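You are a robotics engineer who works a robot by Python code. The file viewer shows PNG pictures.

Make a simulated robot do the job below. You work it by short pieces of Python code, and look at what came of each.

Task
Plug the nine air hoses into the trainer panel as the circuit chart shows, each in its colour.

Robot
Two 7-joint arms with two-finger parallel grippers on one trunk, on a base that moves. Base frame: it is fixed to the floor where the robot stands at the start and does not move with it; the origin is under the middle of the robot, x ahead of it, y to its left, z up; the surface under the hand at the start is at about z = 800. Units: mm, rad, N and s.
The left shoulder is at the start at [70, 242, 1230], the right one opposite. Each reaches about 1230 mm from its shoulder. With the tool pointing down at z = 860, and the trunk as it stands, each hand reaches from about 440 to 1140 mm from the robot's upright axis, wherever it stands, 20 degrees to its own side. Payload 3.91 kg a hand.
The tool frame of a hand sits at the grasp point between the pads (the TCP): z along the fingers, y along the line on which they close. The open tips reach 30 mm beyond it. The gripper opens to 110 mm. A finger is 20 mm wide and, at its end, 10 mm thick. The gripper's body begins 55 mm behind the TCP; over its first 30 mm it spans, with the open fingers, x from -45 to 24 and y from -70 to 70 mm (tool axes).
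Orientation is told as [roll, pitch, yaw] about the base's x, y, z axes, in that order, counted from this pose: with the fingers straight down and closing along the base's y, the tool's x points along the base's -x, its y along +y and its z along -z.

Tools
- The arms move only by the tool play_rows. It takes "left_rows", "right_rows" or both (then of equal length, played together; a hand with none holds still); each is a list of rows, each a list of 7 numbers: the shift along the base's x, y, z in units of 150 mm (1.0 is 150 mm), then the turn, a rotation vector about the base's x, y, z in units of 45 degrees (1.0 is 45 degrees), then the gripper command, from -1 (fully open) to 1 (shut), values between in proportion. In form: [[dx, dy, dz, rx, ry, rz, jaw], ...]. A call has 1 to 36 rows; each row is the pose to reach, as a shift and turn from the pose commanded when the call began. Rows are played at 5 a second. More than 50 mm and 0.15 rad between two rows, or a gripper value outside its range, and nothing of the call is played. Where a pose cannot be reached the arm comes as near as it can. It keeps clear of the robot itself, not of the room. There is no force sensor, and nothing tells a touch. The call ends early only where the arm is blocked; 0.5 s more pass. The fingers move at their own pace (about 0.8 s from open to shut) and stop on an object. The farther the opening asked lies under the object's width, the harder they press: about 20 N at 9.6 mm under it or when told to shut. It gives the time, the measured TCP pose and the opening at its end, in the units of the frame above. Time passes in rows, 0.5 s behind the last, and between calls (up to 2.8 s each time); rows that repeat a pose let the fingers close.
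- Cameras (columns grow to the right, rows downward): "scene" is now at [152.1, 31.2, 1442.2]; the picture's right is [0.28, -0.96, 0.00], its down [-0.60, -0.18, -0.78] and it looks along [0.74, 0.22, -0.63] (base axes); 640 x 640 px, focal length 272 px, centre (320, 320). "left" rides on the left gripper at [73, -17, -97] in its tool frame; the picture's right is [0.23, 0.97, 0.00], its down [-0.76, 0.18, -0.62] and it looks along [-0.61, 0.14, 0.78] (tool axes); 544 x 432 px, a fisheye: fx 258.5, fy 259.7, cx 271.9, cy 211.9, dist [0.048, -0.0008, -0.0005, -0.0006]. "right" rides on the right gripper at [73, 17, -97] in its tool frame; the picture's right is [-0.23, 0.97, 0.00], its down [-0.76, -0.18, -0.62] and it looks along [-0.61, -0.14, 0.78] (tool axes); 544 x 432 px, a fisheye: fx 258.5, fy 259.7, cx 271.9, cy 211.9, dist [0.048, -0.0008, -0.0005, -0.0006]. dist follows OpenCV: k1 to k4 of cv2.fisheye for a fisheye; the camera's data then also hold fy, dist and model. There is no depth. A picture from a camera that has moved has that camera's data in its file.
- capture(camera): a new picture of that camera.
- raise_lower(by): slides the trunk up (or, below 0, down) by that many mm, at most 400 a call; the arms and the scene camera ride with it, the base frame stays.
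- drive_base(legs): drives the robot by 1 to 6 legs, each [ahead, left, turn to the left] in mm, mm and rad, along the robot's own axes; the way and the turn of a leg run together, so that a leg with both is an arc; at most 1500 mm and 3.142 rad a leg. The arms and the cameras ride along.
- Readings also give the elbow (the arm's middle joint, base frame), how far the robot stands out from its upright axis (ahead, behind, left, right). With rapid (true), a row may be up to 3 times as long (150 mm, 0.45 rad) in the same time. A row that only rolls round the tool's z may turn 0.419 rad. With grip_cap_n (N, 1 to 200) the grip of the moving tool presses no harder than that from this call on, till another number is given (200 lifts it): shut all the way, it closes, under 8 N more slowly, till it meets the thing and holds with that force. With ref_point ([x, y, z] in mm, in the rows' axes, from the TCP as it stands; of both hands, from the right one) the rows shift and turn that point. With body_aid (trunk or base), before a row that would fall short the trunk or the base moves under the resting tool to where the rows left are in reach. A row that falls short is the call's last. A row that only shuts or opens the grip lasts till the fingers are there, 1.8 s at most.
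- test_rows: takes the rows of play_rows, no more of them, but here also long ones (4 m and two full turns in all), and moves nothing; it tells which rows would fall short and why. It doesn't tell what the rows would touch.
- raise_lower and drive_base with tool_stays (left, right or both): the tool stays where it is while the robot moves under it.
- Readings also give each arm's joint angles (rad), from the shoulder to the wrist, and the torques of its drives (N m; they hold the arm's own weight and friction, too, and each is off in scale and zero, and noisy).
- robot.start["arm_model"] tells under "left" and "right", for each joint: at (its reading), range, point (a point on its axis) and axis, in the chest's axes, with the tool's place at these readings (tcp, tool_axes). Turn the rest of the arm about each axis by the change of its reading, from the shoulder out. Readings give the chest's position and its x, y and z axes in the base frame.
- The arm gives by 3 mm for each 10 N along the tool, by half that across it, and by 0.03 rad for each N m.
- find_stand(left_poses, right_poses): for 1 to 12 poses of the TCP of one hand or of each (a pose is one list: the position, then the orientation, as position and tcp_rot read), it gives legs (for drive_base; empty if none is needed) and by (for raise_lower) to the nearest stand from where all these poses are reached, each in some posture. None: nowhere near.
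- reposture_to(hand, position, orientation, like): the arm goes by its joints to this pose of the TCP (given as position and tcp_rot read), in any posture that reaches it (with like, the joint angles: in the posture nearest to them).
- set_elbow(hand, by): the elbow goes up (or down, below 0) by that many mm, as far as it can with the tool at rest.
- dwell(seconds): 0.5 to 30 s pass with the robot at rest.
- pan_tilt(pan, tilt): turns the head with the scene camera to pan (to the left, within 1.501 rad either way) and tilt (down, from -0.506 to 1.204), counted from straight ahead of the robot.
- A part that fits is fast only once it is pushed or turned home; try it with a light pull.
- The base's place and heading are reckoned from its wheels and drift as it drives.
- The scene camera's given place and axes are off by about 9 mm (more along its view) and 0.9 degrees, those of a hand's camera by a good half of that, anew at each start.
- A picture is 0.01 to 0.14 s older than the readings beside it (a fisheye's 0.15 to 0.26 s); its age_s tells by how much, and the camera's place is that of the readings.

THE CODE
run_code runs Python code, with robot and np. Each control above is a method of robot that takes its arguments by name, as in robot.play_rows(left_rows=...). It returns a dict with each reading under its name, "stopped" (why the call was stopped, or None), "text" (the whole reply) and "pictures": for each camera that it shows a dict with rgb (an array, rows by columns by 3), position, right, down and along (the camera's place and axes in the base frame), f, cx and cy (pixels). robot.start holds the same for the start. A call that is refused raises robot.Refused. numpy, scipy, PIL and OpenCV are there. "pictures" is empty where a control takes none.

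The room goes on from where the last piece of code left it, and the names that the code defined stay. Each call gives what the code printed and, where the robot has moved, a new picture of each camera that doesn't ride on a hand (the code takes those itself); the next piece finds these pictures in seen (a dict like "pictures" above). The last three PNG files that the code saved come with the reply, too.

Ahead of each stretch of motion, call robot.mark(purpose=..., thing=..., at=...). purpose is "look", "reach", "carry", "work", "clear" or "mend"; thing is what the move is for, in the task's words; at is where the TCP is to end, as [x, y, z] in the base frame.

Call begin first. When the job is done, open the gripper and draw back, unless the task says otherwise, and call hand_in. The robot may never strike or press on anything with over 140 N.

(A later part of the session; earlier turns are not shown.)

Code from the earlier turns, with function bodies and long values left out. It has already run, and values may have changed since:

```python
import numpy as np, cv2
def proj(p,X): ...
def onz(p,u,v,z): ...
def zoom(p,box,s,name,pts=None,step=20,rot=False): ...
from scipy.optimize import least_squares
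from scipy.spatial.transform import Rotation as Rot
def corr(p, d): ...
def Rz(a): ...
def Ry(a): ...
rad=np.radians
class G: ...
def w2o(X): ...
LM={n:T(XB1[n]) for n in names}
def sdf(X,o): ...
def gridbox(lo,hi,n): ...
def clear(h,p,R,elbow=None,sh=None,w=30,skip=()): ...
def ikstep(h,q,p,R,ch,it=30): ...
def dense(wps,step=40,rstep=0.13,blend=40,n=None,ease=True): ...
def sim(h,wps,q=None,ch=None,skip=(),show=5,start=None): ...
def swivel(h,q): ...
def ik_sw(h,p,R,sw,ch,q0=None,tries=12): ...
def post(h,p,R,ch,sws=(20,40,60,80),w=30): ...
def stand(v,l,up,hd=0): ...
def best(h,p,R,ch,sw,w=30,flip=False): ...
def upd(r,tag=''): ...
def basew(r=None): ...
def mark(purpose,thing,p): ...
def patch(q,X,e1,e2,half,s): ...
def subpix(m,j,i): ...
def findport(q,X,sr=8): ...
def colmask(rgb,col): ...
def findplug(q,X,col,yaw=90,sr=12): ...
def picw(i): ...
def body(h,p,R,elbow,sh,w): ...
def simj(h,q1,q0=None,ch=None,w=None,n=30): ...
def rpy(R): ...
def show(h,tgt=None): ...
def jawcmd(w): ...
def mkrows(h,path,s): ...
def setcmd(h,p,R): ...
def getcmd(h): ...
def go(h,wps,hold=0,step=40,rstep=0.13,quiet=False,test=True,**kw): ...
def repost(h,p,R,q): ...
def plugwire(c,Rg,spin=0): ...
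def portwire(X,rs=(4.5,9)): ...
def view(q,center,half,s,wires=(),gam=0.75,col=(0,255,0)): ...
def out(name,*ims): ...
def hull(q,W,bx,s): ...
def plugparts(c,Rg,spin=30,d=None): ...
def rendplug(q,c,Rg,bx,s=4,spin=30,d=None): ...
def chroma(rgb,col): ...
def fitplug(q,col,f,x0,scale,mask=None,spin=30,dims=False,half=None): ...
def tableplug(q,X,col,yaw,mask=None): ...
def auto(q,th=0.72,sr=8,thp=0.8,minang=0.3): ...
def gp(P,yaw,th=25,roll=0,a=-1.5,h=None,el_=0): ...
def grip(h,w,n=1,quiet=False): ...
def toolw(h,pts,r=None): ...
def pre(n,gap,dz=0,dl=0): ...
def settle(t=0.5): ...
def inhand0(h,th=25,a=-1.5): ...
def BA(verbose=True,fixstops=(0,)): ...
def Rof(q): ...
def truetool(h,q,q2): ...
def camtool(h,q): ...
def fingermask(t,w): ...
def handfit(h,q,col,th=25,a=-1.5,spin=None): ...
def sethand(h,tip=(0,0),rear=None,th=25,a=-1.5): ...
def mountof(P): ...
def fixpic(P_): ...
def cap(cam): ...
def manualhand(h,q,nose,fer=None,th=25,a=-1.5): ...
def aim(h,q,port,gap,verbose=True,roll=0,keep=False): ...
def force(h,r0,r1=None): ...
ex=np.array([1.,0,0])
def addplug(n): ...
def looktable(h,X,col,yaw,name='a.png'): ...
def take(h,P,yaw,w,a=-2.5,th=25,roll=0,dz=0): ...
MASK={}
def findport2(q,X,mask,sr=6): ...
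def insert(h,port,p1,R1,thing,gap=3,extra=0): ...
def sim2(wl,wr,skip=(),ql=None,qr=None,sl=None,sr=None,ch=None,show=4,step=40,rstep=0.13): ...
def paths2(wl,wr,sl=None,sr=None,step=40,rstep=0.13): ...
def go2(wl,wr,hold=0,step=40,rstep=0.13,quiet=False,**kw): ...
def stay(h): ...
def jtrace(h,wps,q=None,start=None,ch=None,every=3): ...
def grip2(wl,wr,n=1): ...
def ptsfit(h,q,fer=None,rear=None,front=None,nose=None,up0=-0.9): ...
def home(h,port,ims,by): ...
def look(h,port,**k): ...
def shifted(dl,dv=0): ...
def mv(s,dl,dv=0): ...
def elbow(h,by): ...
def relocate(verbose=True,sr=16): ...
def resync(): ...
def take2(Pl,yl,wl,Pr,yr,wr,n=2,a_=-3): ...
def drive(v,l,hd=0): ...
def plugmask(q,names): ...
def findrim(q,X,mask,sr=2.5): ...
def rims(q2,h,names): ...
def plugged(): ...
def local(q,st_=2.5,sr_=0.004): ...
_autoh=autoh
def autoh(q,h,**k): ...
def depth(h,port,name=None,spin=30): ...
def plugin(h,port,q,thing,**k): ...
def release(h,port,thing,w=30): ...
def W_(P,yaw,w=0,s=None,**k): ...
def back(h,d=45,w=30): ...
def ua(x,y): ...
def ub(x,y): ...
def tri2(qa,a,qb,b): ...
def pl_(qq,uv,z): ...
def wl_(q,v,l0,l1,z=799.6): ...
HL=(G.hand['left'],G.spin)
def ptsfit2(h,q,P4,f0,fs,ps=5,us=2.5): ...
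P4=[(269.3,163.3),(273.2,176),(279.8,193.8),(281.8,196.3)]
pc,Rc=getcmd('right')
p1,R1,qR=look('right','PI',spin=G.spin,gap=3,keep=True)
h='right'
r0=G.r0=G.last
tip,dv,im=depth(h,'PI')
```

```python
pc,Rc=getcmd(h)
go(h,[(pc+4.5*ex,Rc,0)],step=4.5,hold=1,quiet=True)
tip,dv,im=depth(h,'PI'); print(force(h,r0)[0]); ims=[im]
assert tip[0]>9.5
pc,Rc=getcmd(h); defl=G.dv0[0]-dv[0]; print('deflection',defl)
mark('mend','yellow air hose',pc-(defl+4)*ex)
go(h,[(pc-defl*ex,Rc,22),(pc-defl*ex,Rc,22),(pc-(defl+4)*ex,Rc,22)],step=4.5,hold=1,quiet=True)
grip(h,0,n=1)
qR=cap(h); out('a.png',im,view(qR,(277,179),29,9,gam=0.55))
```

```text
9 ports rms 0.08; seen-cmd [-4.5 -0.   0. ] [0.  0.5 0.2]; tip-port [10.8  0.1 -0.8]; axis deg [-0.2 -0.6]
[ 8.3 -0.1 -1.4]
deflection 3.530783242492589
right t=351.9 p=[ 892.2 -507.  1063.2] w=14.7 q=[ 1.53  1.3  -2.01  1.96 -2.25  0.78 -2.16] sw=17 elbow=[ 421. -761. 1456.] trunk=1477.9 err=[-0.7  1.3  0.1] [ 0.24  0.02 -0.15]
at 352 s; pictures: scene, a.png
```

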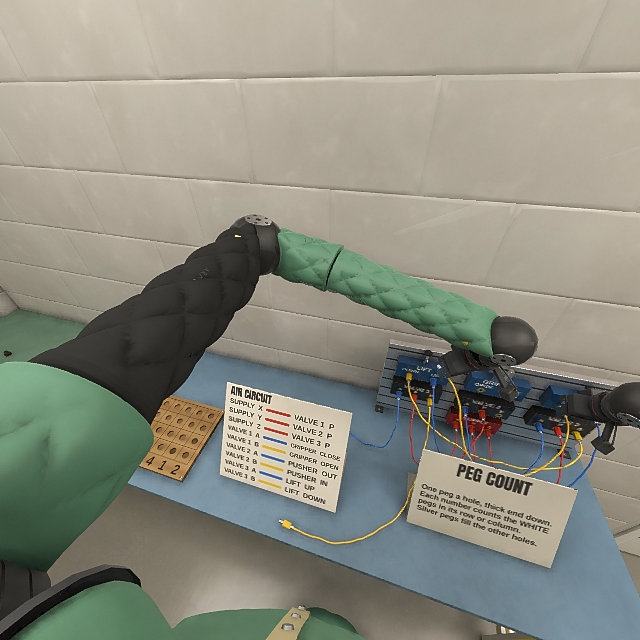

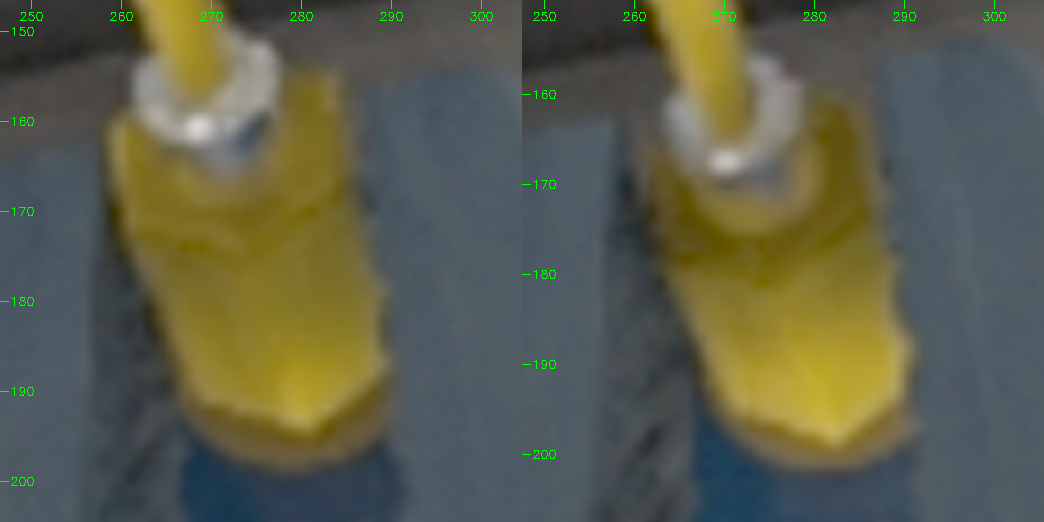

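```python
ptsfit2('right',qR,[(271,169.3),(274.6,181),(282.2,199),None],5.5,1.5)
tip,dv,im=depth(h,'PI'); G.dv0=dv; G.r0=G.last
mark('work','yellow air hose',getcmd(h)[0]+2*ex)
home(h,'PI',[im],8.5)
```

```text
fwd,side,up,yaw,pitch,spin [ 5.3 -0.5 -0.6  0.5 -2.7  0.2] cost 0.5
10 ports rms 0.09; seen-cmd [-1.4 -0.6 -0.4] [0.3 0.  0.2]; tip-port [11.5 -0.   0.8]; axis deg [0.6 1.5]
8 ports rms 0.09; seen-cmd [-7.2 -0.3 -0.2] [0.1 0.6 0.5]; tip-port [14.   0.4  0.7]; axis deg [0.9 1. ]
  force [15.  -2.6 -1.6]
9 ports rms 0.08; seen-cmd [ 0.4 -0.2 -0.6] [ 0.  -0.1  0.4]; tip-port [14.   0.4  0.8]; axis deg [0.8 1.7]
  pull [-3.1 -0.7  0.5] moved 0.04 w 14.8
at 355 s; pictures: scene, a.png
```

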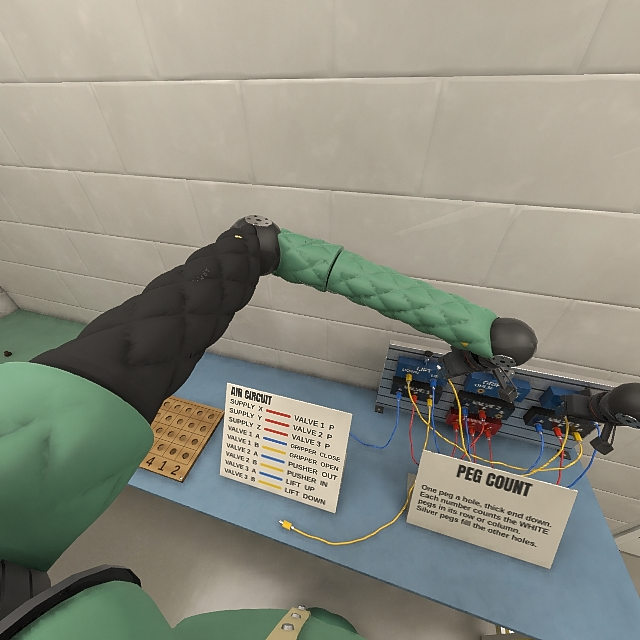

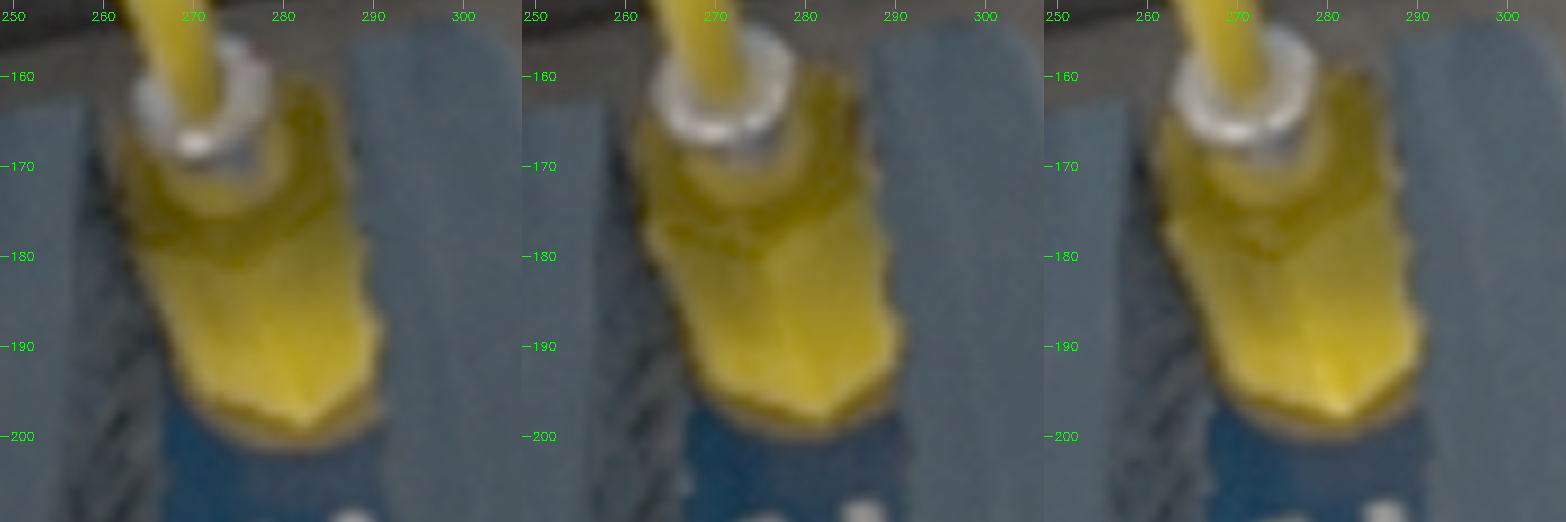

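```python
release('right','PI','yellow air hose')
def plugin(h,port,q,thing,**k):
    p1,R1,q=look(h,port,q=q,spin=G.spin,name='b.png',gap=3,**k)
    mark('work',thing,p1+17*ex)
    for it in range(4):
        if it>0 and np.abs(G.tip[1:]).max()<0.9: break
        go(h,[(p1,R1,0)],step=5,hold=3,quiet=True)
        p1,R1,q=look(h,port,spin=G.spin,name='b.png',gap=3,keep=True,**k)
    else: print('aim does not settle'); return False
    return insert(h,port,p1,R1,thing)
wl2=[W_([855,-200,1150],27),W_([855,-290,1140],18),W_(pre('2B',38,150,15),8),W_(pre('2B',30,45),0),W_(pre('2B',22),0),W_(pre('2B',11,0,1),0,s=.5)]
wr2=[back('right'),W_([830,-590,1170],-10,45),W_([780,-680,1200],-15,70),W_([750,-720,1200],-15,90),W_([745,-725,1200],-15,90),W_([745,-725,1200],-15,90)]
r=sim2(wl2,wr2,show=6,step=36)
```

```text
rims ['3P', '2P', '3B', '3A', 'PO', '2A', 'PI'] ports ['2B', 'GC', 'GO']
left q [ 1.32 -0.23 -1.96  1.25 -2.18  1.21 -1.4 ] err 0.1 lim 0.17 | finger/plug2P 22@14, finger/valve 26@14, cam/PEG 30@13, housing/top 30@14, finger/top 47@10, finger/supply 51@14
right q [ 1.77  1.81 -1.88  2.06 -1.91  1.11 -2.56] err 0.3 lim 0.42 | finger/plugPI 6@0, finger/top 12@0, housing/gadget 28@0, finger/gadget 31@0, finger/plugPO 38@0, finger/plate 43@0
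rows 15 arm-arm (131, 'wrist', 'wrist', 4) plug distance 301 445
at 356 s; pictures: scene, c.png
```

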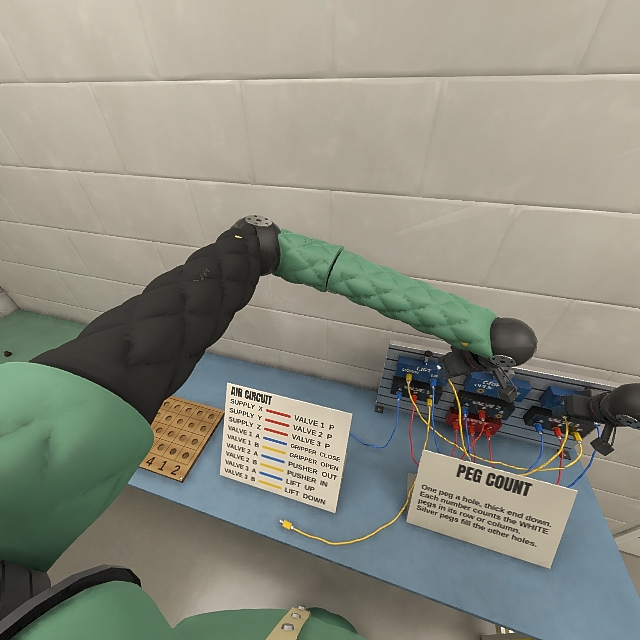

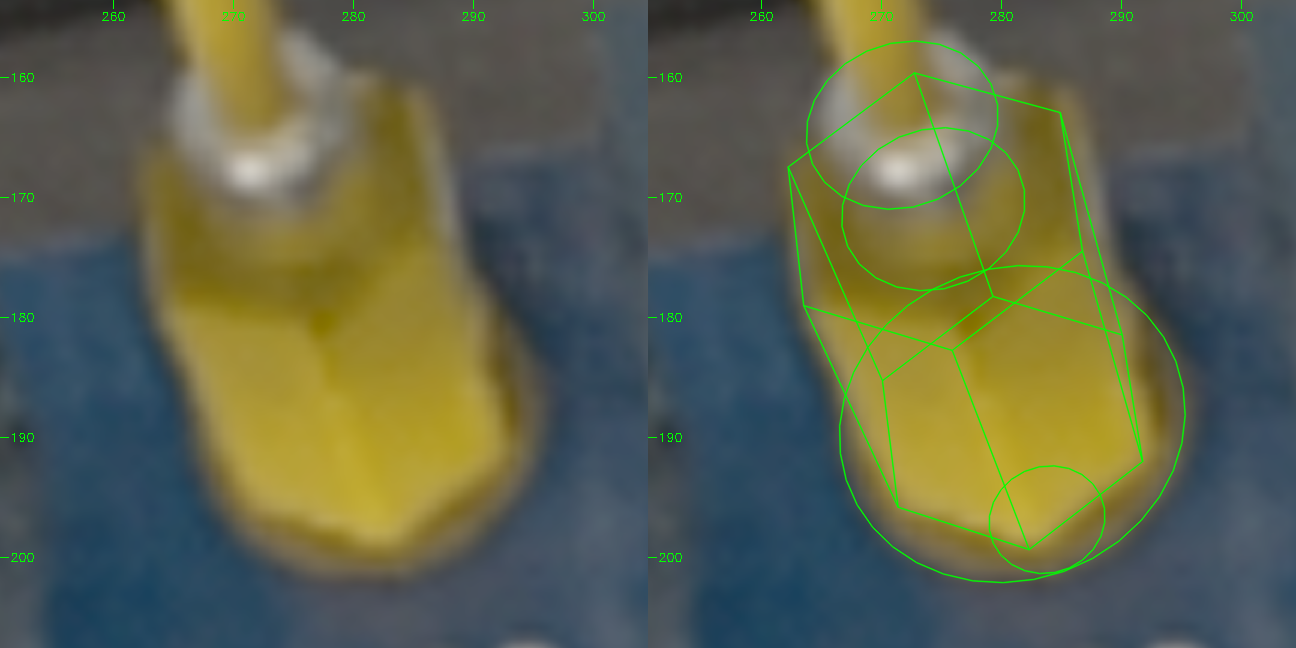

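```python
wr2=[back('right'),W_([830,-590,1170],-10,50),W_([790,-670,1190],-15,90),W_([770,-700,1190],-15,110),W_([770,-700,1190],-15,110),W_([770,-700,1190],-15,110)]
r=sim2(wl2,wr2,show=3,step=36)
mark('carry','yellow air hose',wl2[-1][0])
go2(wl2,wr2,hold=3,step=36); resync()
G.hand['left'],G.spin=HL
p1,R1,qL=look('left','2B',spin=G.spin)
s=cap('scene'); zoom(s,(340,270,640,540),4,'c.png');
```

```text
left q [ 1.32 -0.23 -1.96  1.25 -2.18  1.21 -1.4 ] err 0.1 lim 0.17 | finger/plug2P 22@14, finger/valve 26@14, cam/PEG 30@13
right q [ 1.76  1.74 -1.91  2.06 -1.94  1.1  -2.48] err 0.1 lim 0.42 | finger/plugPI 6@0, finger/top 12@0, housing/gadget 28@0
rows 15 arm-arm (131, 'wrist', 'wrist', 5) plug distance 301 413
left t=359.9 p=[ 874.9 -388.3  967.9] w=14.7 q=[ 1.34 -0.23 -1.98  1.27 -2.16  1.21 -1.38] sw=10 elbow=[ 751.   76. 1346.] trunk=1474.9 err=[-0.3  2.7 -0.4] [0.05 0.08 0.02]
right t=359.9 p=[ 755.6 -695.6 1215.8] w=108.8 q=[ 1.69  1.75 -1.83  2.07 -1.93  1.08 -2.48] sw=3 elbow=[ 188. -787. 1458.] trunk=1474.9 err=[-0.7  0.7 -0.1] [ 0.15 -0.26  0.2 ]
left 181 
1 ports rms 0.02; seen-cmd [-0.3  2.  -1.7] [0.1 0.1 0. ]; tip-port [-10.1   3.5  -2.7]; axis deg [ 0.6 -0.4]
at 360 s; pictures: scene, a.png, c.png
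```

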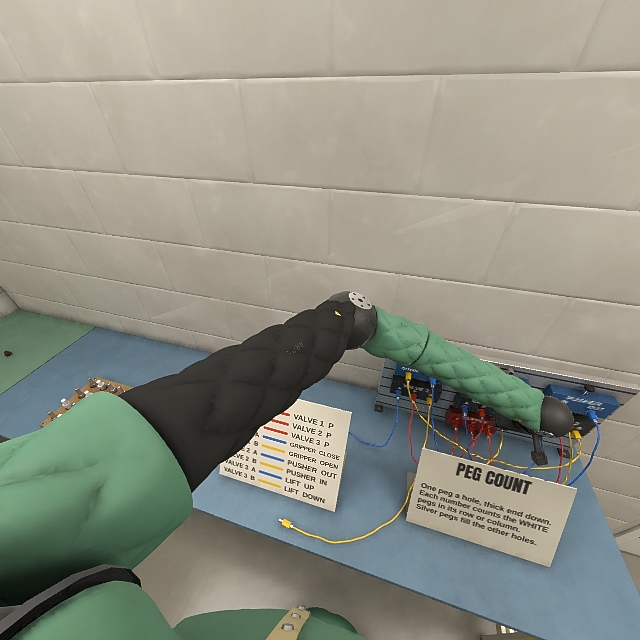

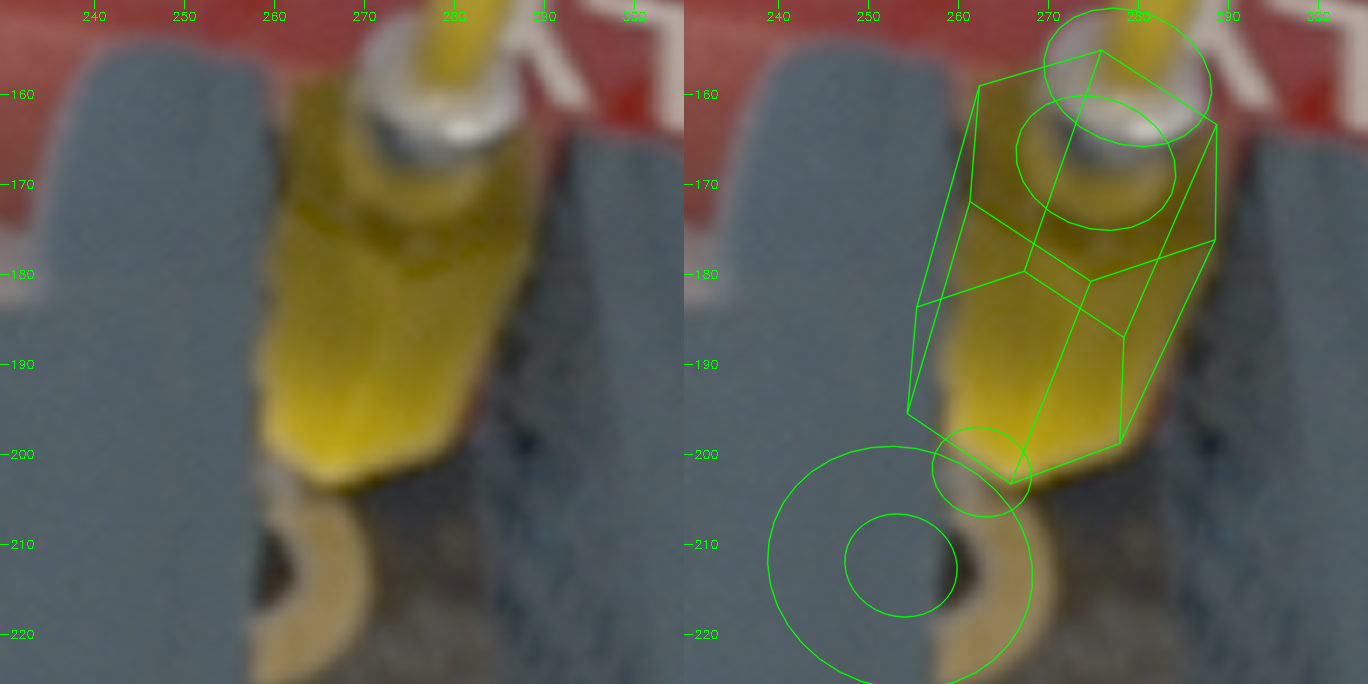

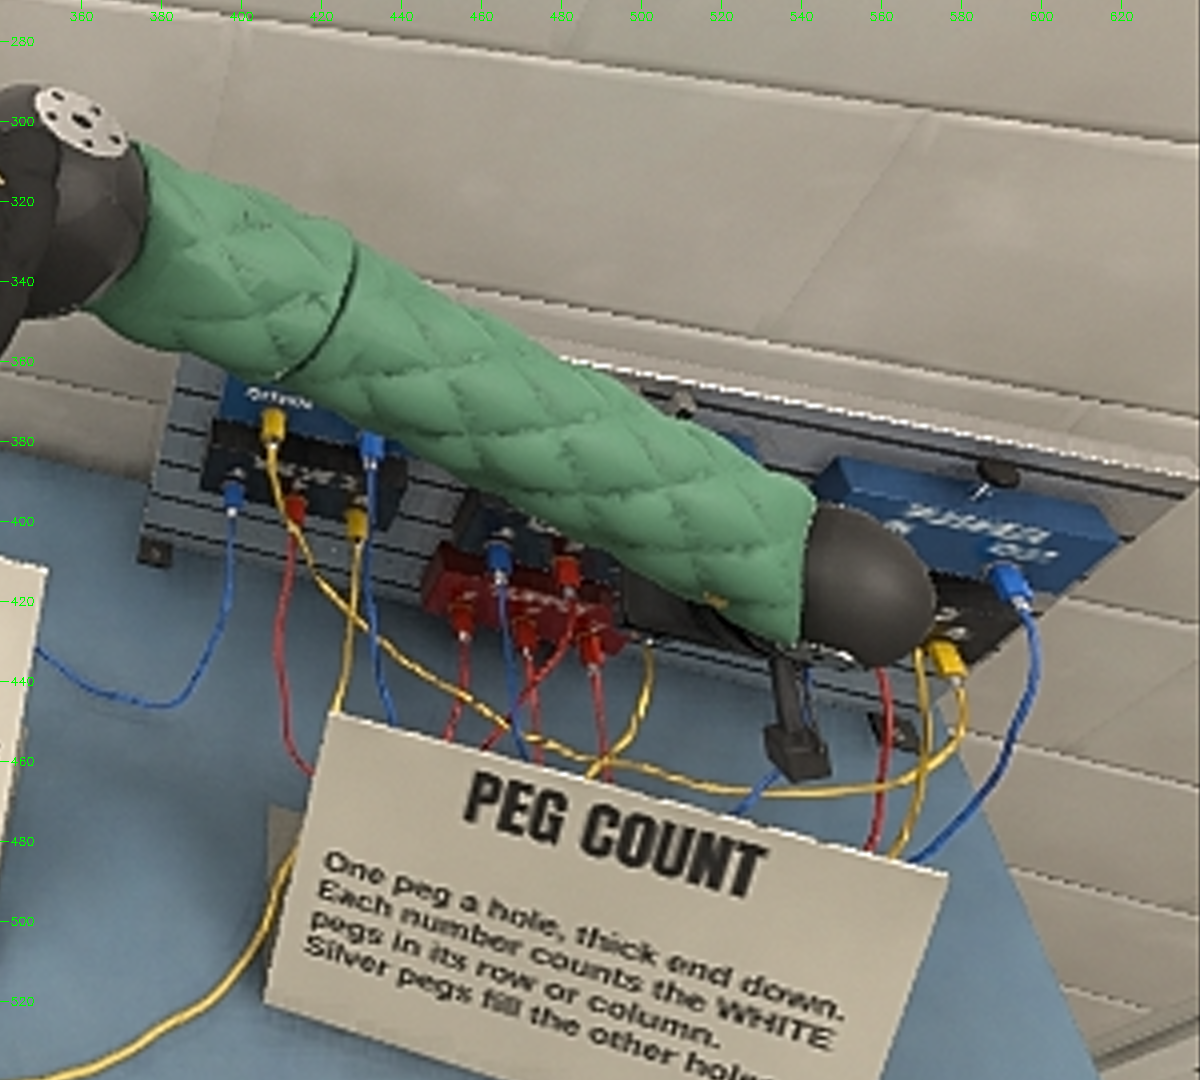

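```python
q2=local(qL)
im=view(q2,(272,212),210,2.4,[w_ for n in LM if n in('X','Y','Z','2A','2P','2B','3A','3P','3B','1A','1P','1B') for w_ in portwire(LM[n],(9.2,))],gam=0.6); out('a.png',im)
```

```text
at 360 s; pictures: a.png
```

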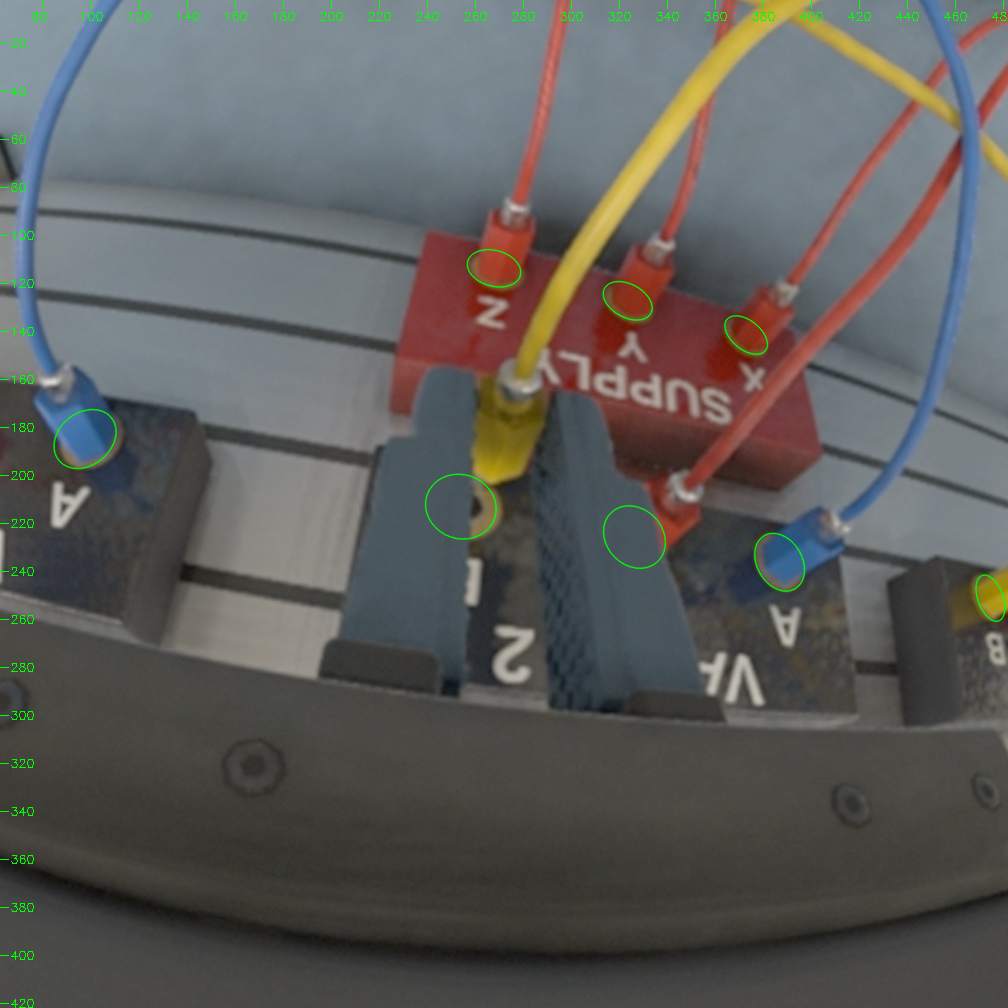

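```python
def autoh(q,h,**k):
    _autoh(q,h,**k); P_=G.pics[q['id']]; P_['rims']={}
    if len(P_['obs'])>=4: return
    if len(P_['obs'])==0:
        bs=(-1,{})
        for dl in(-4,-2.7,-1.3,0,1.3,2.7):
            for dz in(-1.5,0,1.5):
                o=rims(corr(q,np.array([0,dl,dz,0,0,0.])),h,plugged()); sc=sum(f[1] for f in o.values())
                if sc>bs[0]: bs=(sc,o)
        P_['rims']={n:tuple(f[0]) for n,f in bs[1].items()}
    for _ in range(2): P_['rims']={n:tuple(f[0]) for n,f in rims(local(q),h,plugged()).items()}
    if k.get('verbose',True): print('rims',list(P_['rims']))
import time; t0=time.time()
ptsfit('left',qL,(278,166),(275,179.9),(266,203.6),(263,206.8))
p1,R1,qL=look('left','2B',q=qL,spin=G.spin); print(time.time()-t0)
```

```text
fwd,side,up,yaw,pitch,spin [ 2.7  0.2 -0.6  0.6 -0.2 -2.9] cost 1.0
left 181 
rims ['3P', 'Z', 'X', '1B', 'Y', '3A', '2A']
7 ports rms 0.10; seen-cmd [-1.8  0.8 -1.2] [0.1 0.2 0.2]; tip-port [-11.7   2.5  -2. ]; axis deg [ 0.8 -0.3]
7.184372425079346
at 360 s; pictures: a.png
```

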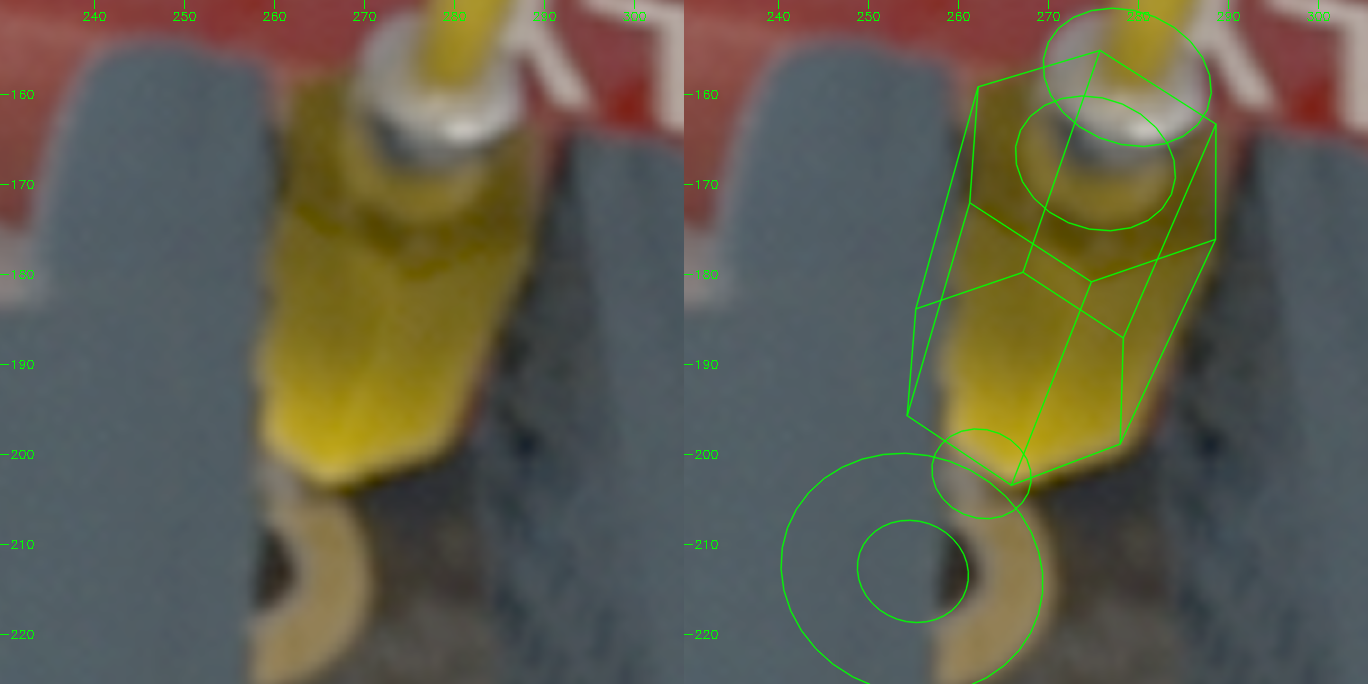

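```python
h='left'
p1=p1+[0,0.5,0]
mark('work','yellow air hose',p1+17*ex)
go(h,[(p1,R1,0)],step=5,hold=3,quiet=True)
p1,R1,qL=look(h,'2B',spin=G.spin,gap=3,keep=True)
q2=local(qL); print(findport2(q2,LM['2B'],MASK[h],4), proj(q2,LM['2B']))
```

```text
left 183 
rims ['3P', 'Z', 'X', '1B', 'Y', '3A', '2A']
7 ports rms 0.10; seen-cmd [-3.2  0.5 -1.5] [ 0.  -0.   0.4]; tip-port [-4.4  0.2 -0.2]; axis deg [-0.1  0.2]
(array([262.08973337, 205.44228688]), 0.9791490696628246, array([ 924.31570894, -391.35254741,  942.12078605]), np.float64(0.28475918103261244)) [260.96849351 205.67486524]
at 361 s; pictures: scene, a.png
```

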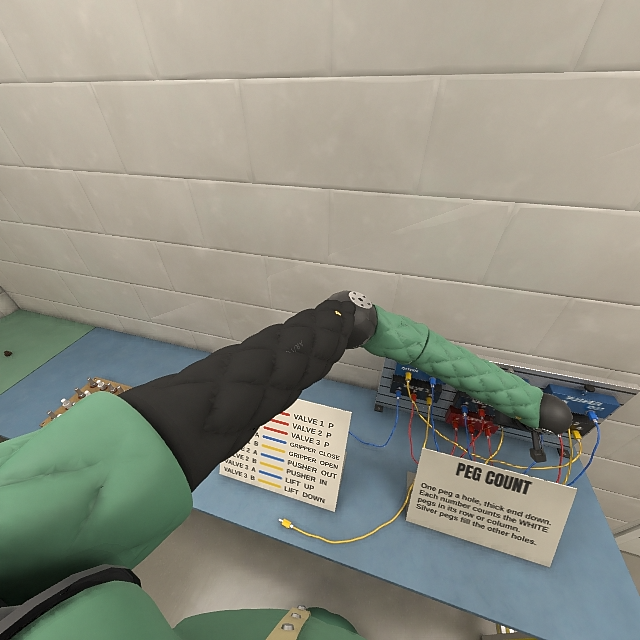

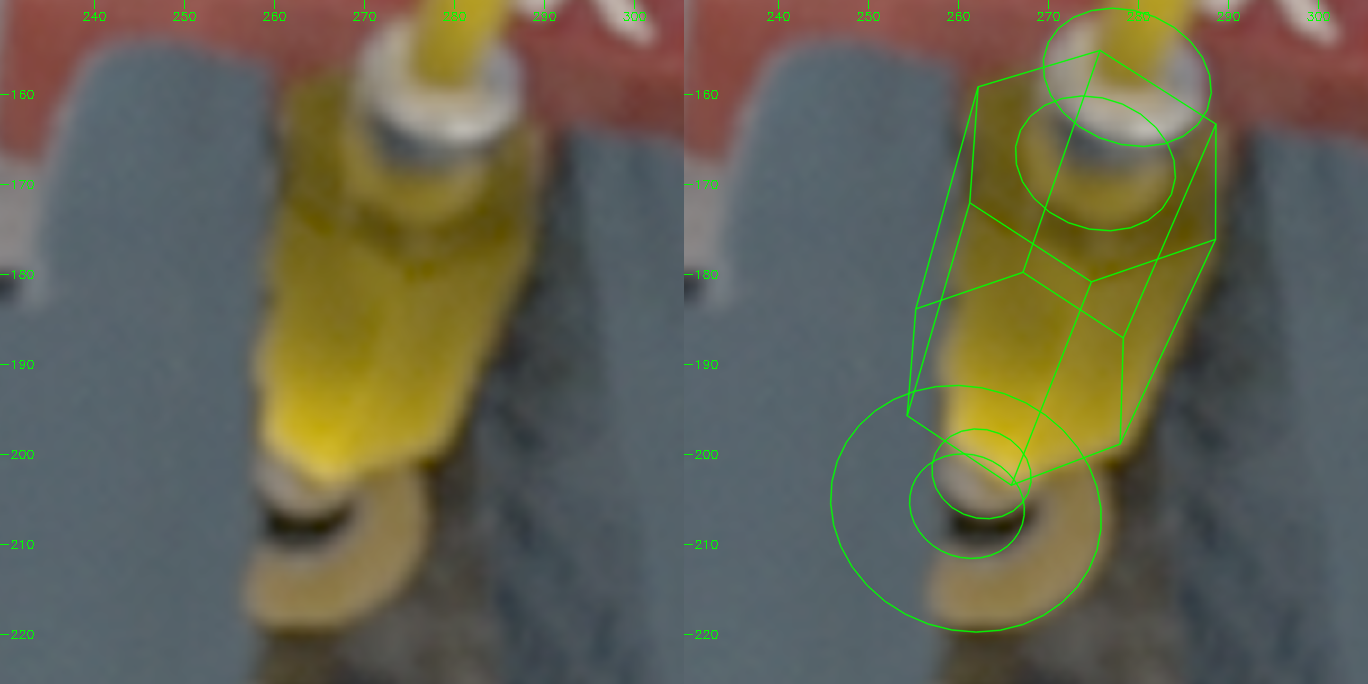

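```python
ok=insert('left','2B',p1+[0,0.4,0],R1,'yellow air hose'); print(ok)
```

```text
numpy/lib/_function_base_impl.py:3065: RuntimeWarning: invalid value encountered in divide
  c /= stddev[:, None]
numpy/lib/_function_base_impl.py:3066: RuntimeWarning: invalid value encountered in divide
  c /= stddev[None, :]
7 ports rms 0.11; seen-cmd [-6.1  0.3 -0.8] [0.1 0.4 0.5]; tip-port [6.  0.3 0.5]; axis deg [-0.  -0.2]
  force [ 8.9 -3.5  1.1]
8 ports rms 0.13; seen-cmd [-8.9 -0.2 -0.9] [0.5 1.  0.7]; tip-port [14.4  0.1 -0. ]; axis deg [ 0.2 -0.9]
  force [22.4 -9.8  0.5]
8 ports rms 0.11; seen-cmd [-1.5 -0.1 -1.2] [0.4 0.3 0.7]; tip-port [14.4  0.2  0.1]; axis deg [ 0.2 -0.1]
  pull [ 1.7 -4.   0.7] moved -0.03 w 14.7
True
at 366 s; pictures: scene, a.png
```

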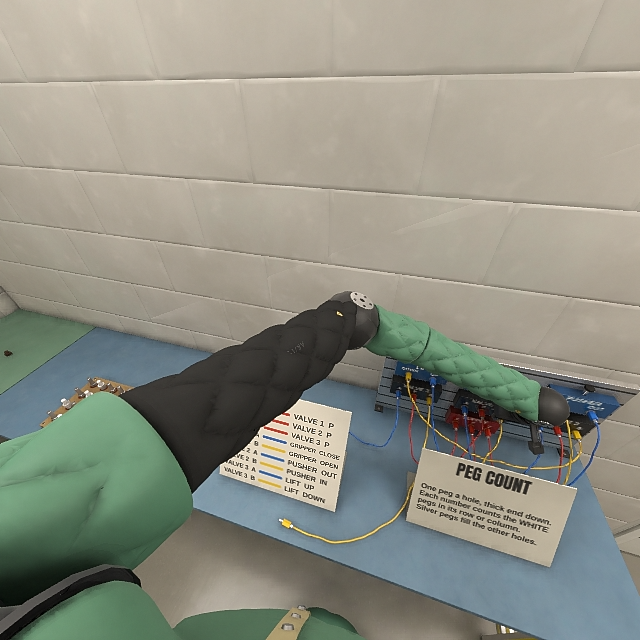

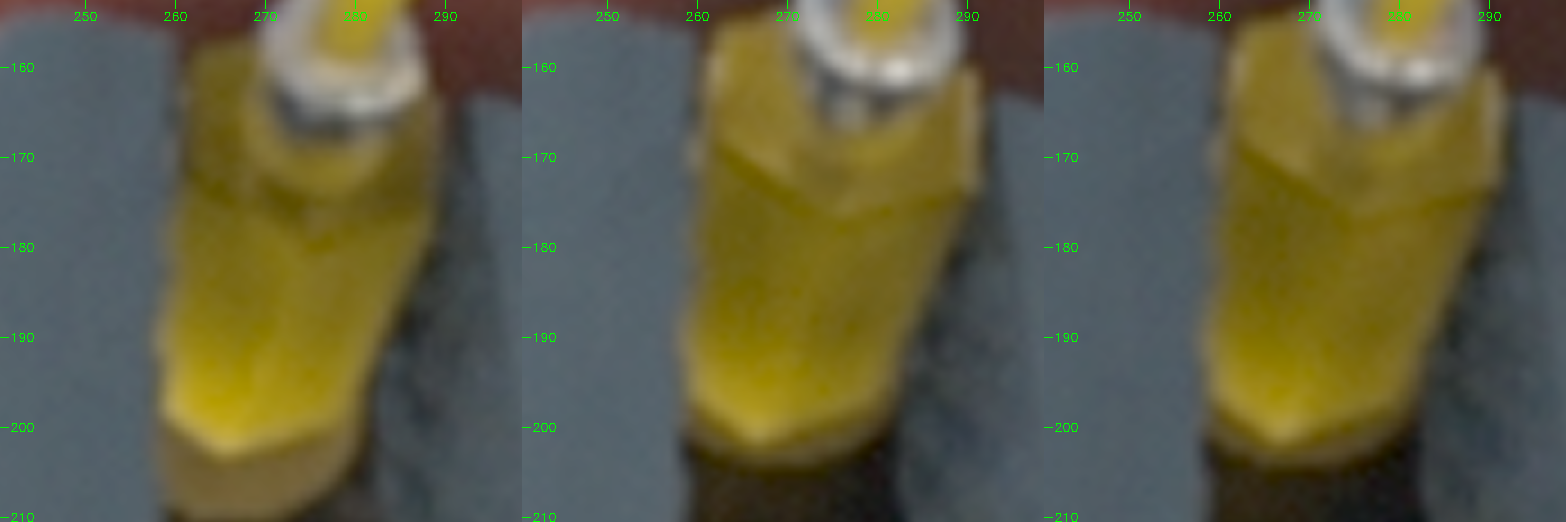

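```python
release('left','2B','yellow air hose')
s=cap('scene'); X=onz(s,287,524,807); Y1=tableplug(s,X,'Y',80); print(Y1)
A,ya=Y1[0],Y1[1]
w1=[back('left'),W_([835,-365,1150],12,30),W_([740,-100,1200],45,30),W_(A+[15,-30,260],ya-5,30),W_(A+[0,0,40],ya,30)]
q_,e_=sim('left',w1,show=6)
q_,e_=sim('left',[W_(A,ya,30)],q=q_,start=e_)
w2=[W_(A+[5,-30,120],ya-3),W_([580,20,1080],60),W_([730,-60,1210],35),W_([850,-130,1230],20),W_([855,-280,1170],8),W_(pre('GO',32,50),0),W_(pre('GO',24),0),W_(pre('GO',11,0,1),0,s=.5)]
q_,e_=sim('left',w2,q=q_,start=(*e_[:2],15),show=6)
jtrace('left',w1+w2,every=4)
```

```text
rims ['2B'] ports []
(array([526.73006834, 152.06611523, 807.        ]), np.float64(82.0337771773429), np.float64(0.42565589386830494))
left q [ 1.11  0.56 -2.21  2.22 -2.37  1.63  0.24] elbow [ 670.  487. 1252.] err 0.3 | finger/valve 8@0/53, finger/plug2B 9@0/53, housing/top 13@0/53, finger/plug2P 16@0/53, housing/gadget 27@0/53, finger/top 31@3/53
left q [ 1.07  0.54 -2.22  2.14 -2.4   1.58  0.23] elbow [ 664.  478. 1233.] err 0.0 | finger/table 2@1/2, finger/AIR 32@1/2, finger/AIRfoot 33@1/2, housing/AIR 35@1/2, housing/AIRfoot 65@1/2
left q [ 1.46 -0.04 -1.9   1.55 -2.14  1.29 -1.37] elbow [ 788.  163. 1405.] err 0.3 | finger/table 22@0/50, finger/top 26@49/50, housing/gadget 34@49/50, housing/AIR 45@0/50, finger/AIR 45@0/50, finger/AIRfoot 46@0/50
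0 [ 884. -392. 1006.] [ 1.39 -0.22 -1.95  1.29 -2.13  1.21 -1.42] 11 0
4 [ 829. -371. 1154.] [ 1.54 -0.16 -1.82  1.54 -2.01  1.47 -1.18] 10 0
8 [ 777. -242. 1200.] [ 1.58  0.03 -1.78  1.85 -1.93  1.66 -0.8 ] 9 0
12 [ 720.  -99. 1219.] [ 1.59  0.25 -1.76  2.14 -1.84  1.79 -0.43] 7 0
16 [ 625.   10. 1153.] [ 1.48  0.39 -1.87  2.36 -1.89  1.83 -0.04] 5 0
20 [ 538.  110. 1079.] [ 1.34  0.56 -2.02  2.5  -2.05  1.82  0.26] 3 0
24 [528. 131. 921.] [ 1.16  0.57 -2.17  2.3  -2.32  1.68  0.24] 4 0
28 [535.  95. 973.] [ 1.21  0.51 -2.12  2.35 -2.23  1.75  0.22] 2 0
32 [ 572.   10. 1102.] [ 1.39  0.35 -1.95  2.4  -2.    1.84  0.05] 3 0
36 [ 680.  -48. 1201.] [ 1.57  0.33 -1.81  2.29 -1.91  1.78 -0.44] 7 0
40 [ 807. -118. 1251.] [ 1.65  0.29 -1.75  2.04 -1.93  1.63 -0.96] 9 0
44 [ 840. -251. 1209.] [ 1.6   0.07 -1.78  1.79 -2.    1.51 -1.18] 9 0
48 [ 860. -309. 1077.] [ 1.47 -0.04 -1.89  1.59 -2.14  1.32 -1.35] 10 0
at 367 s; pictures: scene, c.png
```

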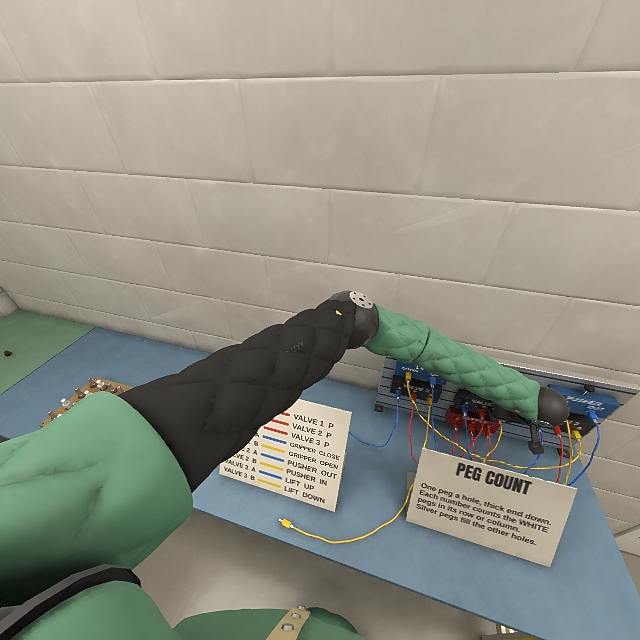

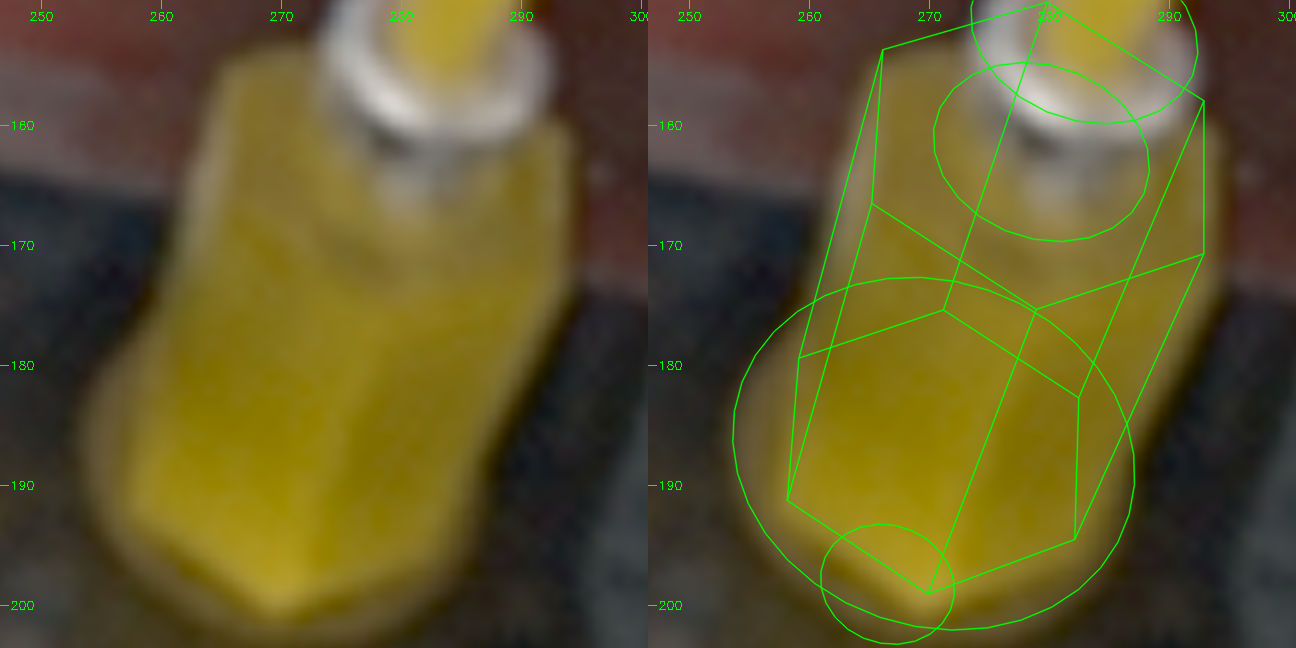

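```python
w1=[back('left'),W_([835,-365,1150],12,30),W_([760,-130,1160],42,30),W_([620,-20,1030],65,30),W_(A+[10,-30,110],ya-3,30),W_(A+[0,0,40],ya,30)]
q_,e_=sim('left',w1,show=12)
q_,e_=sim('left',[W_(A,ya,30)],q=q_,start=e_)
w2=[W_(A+[10,-30,90],ya-3),W_([615,-10,1010],62),W_([740,-70,1190],38),W_([850,-130,1230],20),W_([855,-280,1170],8),W_(pre('GO',32,50),0),W_(pre('GO',24),0),W_(pre('GO',11,0,1),0,s=.5)]
q_,e_=sim('left',w2,q=q_,start=(*e_[:2],15),show=10)
jtrace('left',w1+w2,every=3)
```

```text
left q [ 1.12  0.56 -2.21  2.22 -2.37  1.62  0.25] elbow [ 672.  485. 1253.] err 0.3 | finger/valve 8@0/48, finger/plug2B 10@0/48, housing/top 13@0/48, finger/plug2P 16@0/48, housing/gadget 27@0/48, finger/top 31@3/48, finger/plate 39@0/48, flange/top 41@0/48, finger/table 42@47/48, housing/plate 44@0/48, flange/gadget 48@0/48, finger/AIR 48@47/48
left q [ 1.08  0.54 -2.23  2.14 -2.4   1.58  0.24] elbow [ 666.  477. 1234.] err 0.0 | finger/table 2@1/2, finger/AIR 32@1/2, finger/AIRfoot 33@1/2, housing/AIR 35@1/2, housing/AIRfoot 65@1/2
left q [ 1.47 -0.05 -1.92  1.55 -2.13  1.28 -1.36] elbow [ 789.  161. 1411.] err 0.3 | finger/table 21@0/48, finger/top 26@47/48, housing/gadget 34@47/48, housing/AIR 44@0/48, finger/AIR 44@0/48, finger/AIRfoot 45@0/48, finger/gadget 46@47/48, finger/valve 55@47/48, housing/top 55@47/48, finger/plate 57@47/48
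0 [ 884. -392. 1006.] [ 1.39 -0.22 -1.95  1.29 -2.13  1.21 -1.42] 11 0
3 [ 842. -376. 1118.] [ 1.51 -0.17 -1.86  1.49 -2.05  1.41 -1.23] 10 0
6 [ 804. -314. 1178.] [ 1.57 -0.08 -1.8   1.69 -1.98  1.57 -0.99] 9 0
9 [ 768. -200. 1183.] [ 1.56  0.09 -1.8   1.92 -1.94  1.69 -0.69] 8 0
12 [ 714. -112. 1152.] [ 1.51  0.21 -1.83  2.09 -1.93  1.76 -0.39] 6 0
15 [ 639.  -52. 1080.] [ 1.39  0.27 -1.92  2.2  -1.99  1.79 -0.07] 4 0
18 [ 582.   24. 1010.] [ 1.28  0.38 -2.03  2.28 -2.11  1.77  0.13] 2 0
21 [534. 109. 941.] [ 1.19  0.53 -2.15  2.31 -2.27  1.71  0.24] 3 0
24 [532. 115. 911.] [ 1.16  0.53 -2.18  2.26 -2.31  1.67  0.24] 4 0
27 [576.  35. 986.] [ 1.26  0.39 -2.07  2.27 -2.16  1.75  0.11] 3 0
30 [ 628.  -32. 1066.] [ 1.39  0.29 -1.97  2.24 -2.04  1.77 -0.09] 5 0
33 [ 693.  -62. 1162.] [ 1.55  0.3  -1.86  2.22 -1.94  1.74 -0.4 ] 8 0
36 [ 773. -102. 1232.] [ 1.65  0.29 -1.79  2.1  -1.92  1.66 -0.78] 10 0
39 [ 838. -176. 1239.] [ 1.66  0.19 -1.78  1.91 -1.95  1.55 -1.09] 11 0
42 [ 842. -284. 1191.] [ 1.6   0.01 -1.81  1.73 -2.    1.46 -1.22] 11 0
45 [ 860. -309. 1077.] [ 1.48 -0.04 -1.91  1.59 -2.12  1.3  -1.34] 11 0
at 367 s; pictures: none, as the robot has not moved
```

```python
mark('clear','yellow air hose',w1[1][0])
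go('left',w1[:2],step=45,quiet=True)
mark('reach','yellow air hose',gp(A,ya)[0])
go('left',w1[2:],hold=2,step=42); resync()
P,yw=looktable('left',A,'Y',ya)
```

```text
left t=373.0 p=[523.8 138.8 870.7] w=29.9 q=[ 1.18  0.5  -2.29  2.22 -2.33  1.59  0.32] sw=9 elbow=[ 696.  471. 1266.] trunk=1475.6 err=[-1.   0.8 -2.2] [0.27 0.01 0.1 ]
plug [525.6 152.3 807. ] yaw 82.8 cost 0.6 moved [-1.1  0.2  0. ]
at 373 s; pictures: scene, a.png
```

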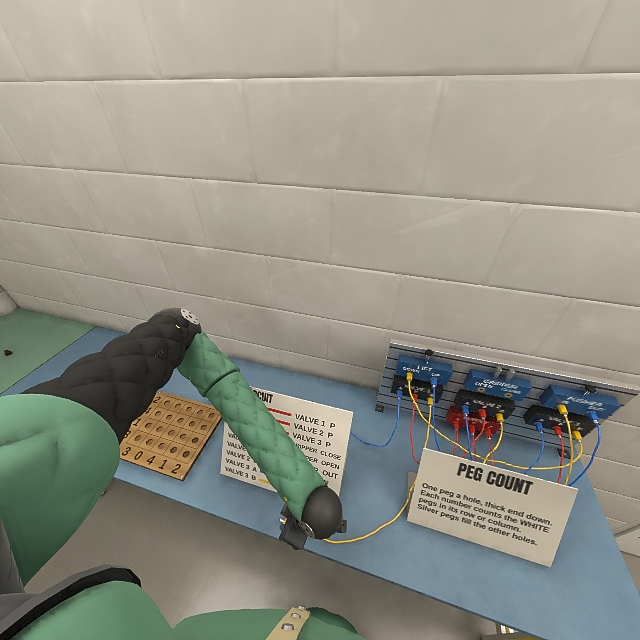

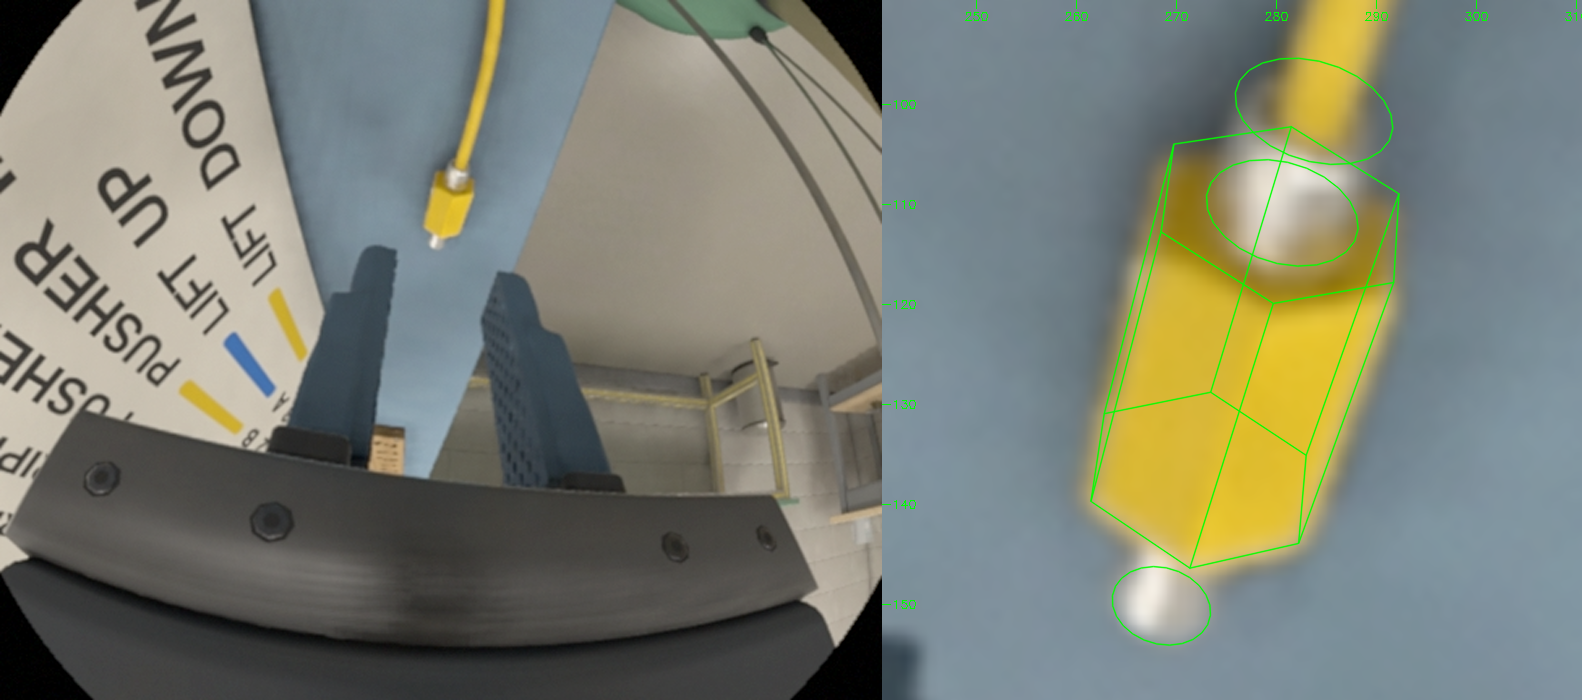

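```python
take('left',P,yw,30,a=-3,dz=1)
A=P
w2=[W_(A+[10,-30,90],yw-3),W_([615,-10,1010],62),W_([740,-60,1190],38),W_([850,-120,1235],20)]
mark('carry','yellow air hose',gp(pre('GO',11,0,1),0)[0])
go('left',w2,step=38)
s=cap('scene'); ql=cap('left'); qr=cap('right'); zoom(s,(340,300,640,570),4,'a.png'); out('b.png',ql['rgb'],qr['rgb'])
```

```text
left t=373.9 p=[522.6 139.  832.7] w=29.9 q=[ 1.13  0.49 -2.3   2.15 -2.36  1.55  0.32] sw=9 elbow=[ 684.  465. 1247.] trunk=1475.6 err=[-1.   2.3 -1.2] [ 0.09 -0.01 -0.2 ]
left t=375.0 p=[521.7 137.9 833.3] w=14.8 q=[ 1.13  0.48 -2.3   2.15 -2.36  1.55  0.31] sw=9 elbow=[ 689.  466. 1246.] trunk=1475.7 err=[-1.9  1.2 -0.6] [ 0.28  0.12 -0.01]
left t=379.9 p=[ 839.2 -123.5 1258. ] w=14.6 q=[ 1.75  0.26 -1.83  1.99 -1.89  1.52 -1.03] sw=16 elbow=[ 778.  338. 1562.] trunk=1476.9 err=[ 2.5  1.3 -2.9] [ 0.11 -0.31 -0.06]
at 380 s; pictures: scene, a.png, b.png
```

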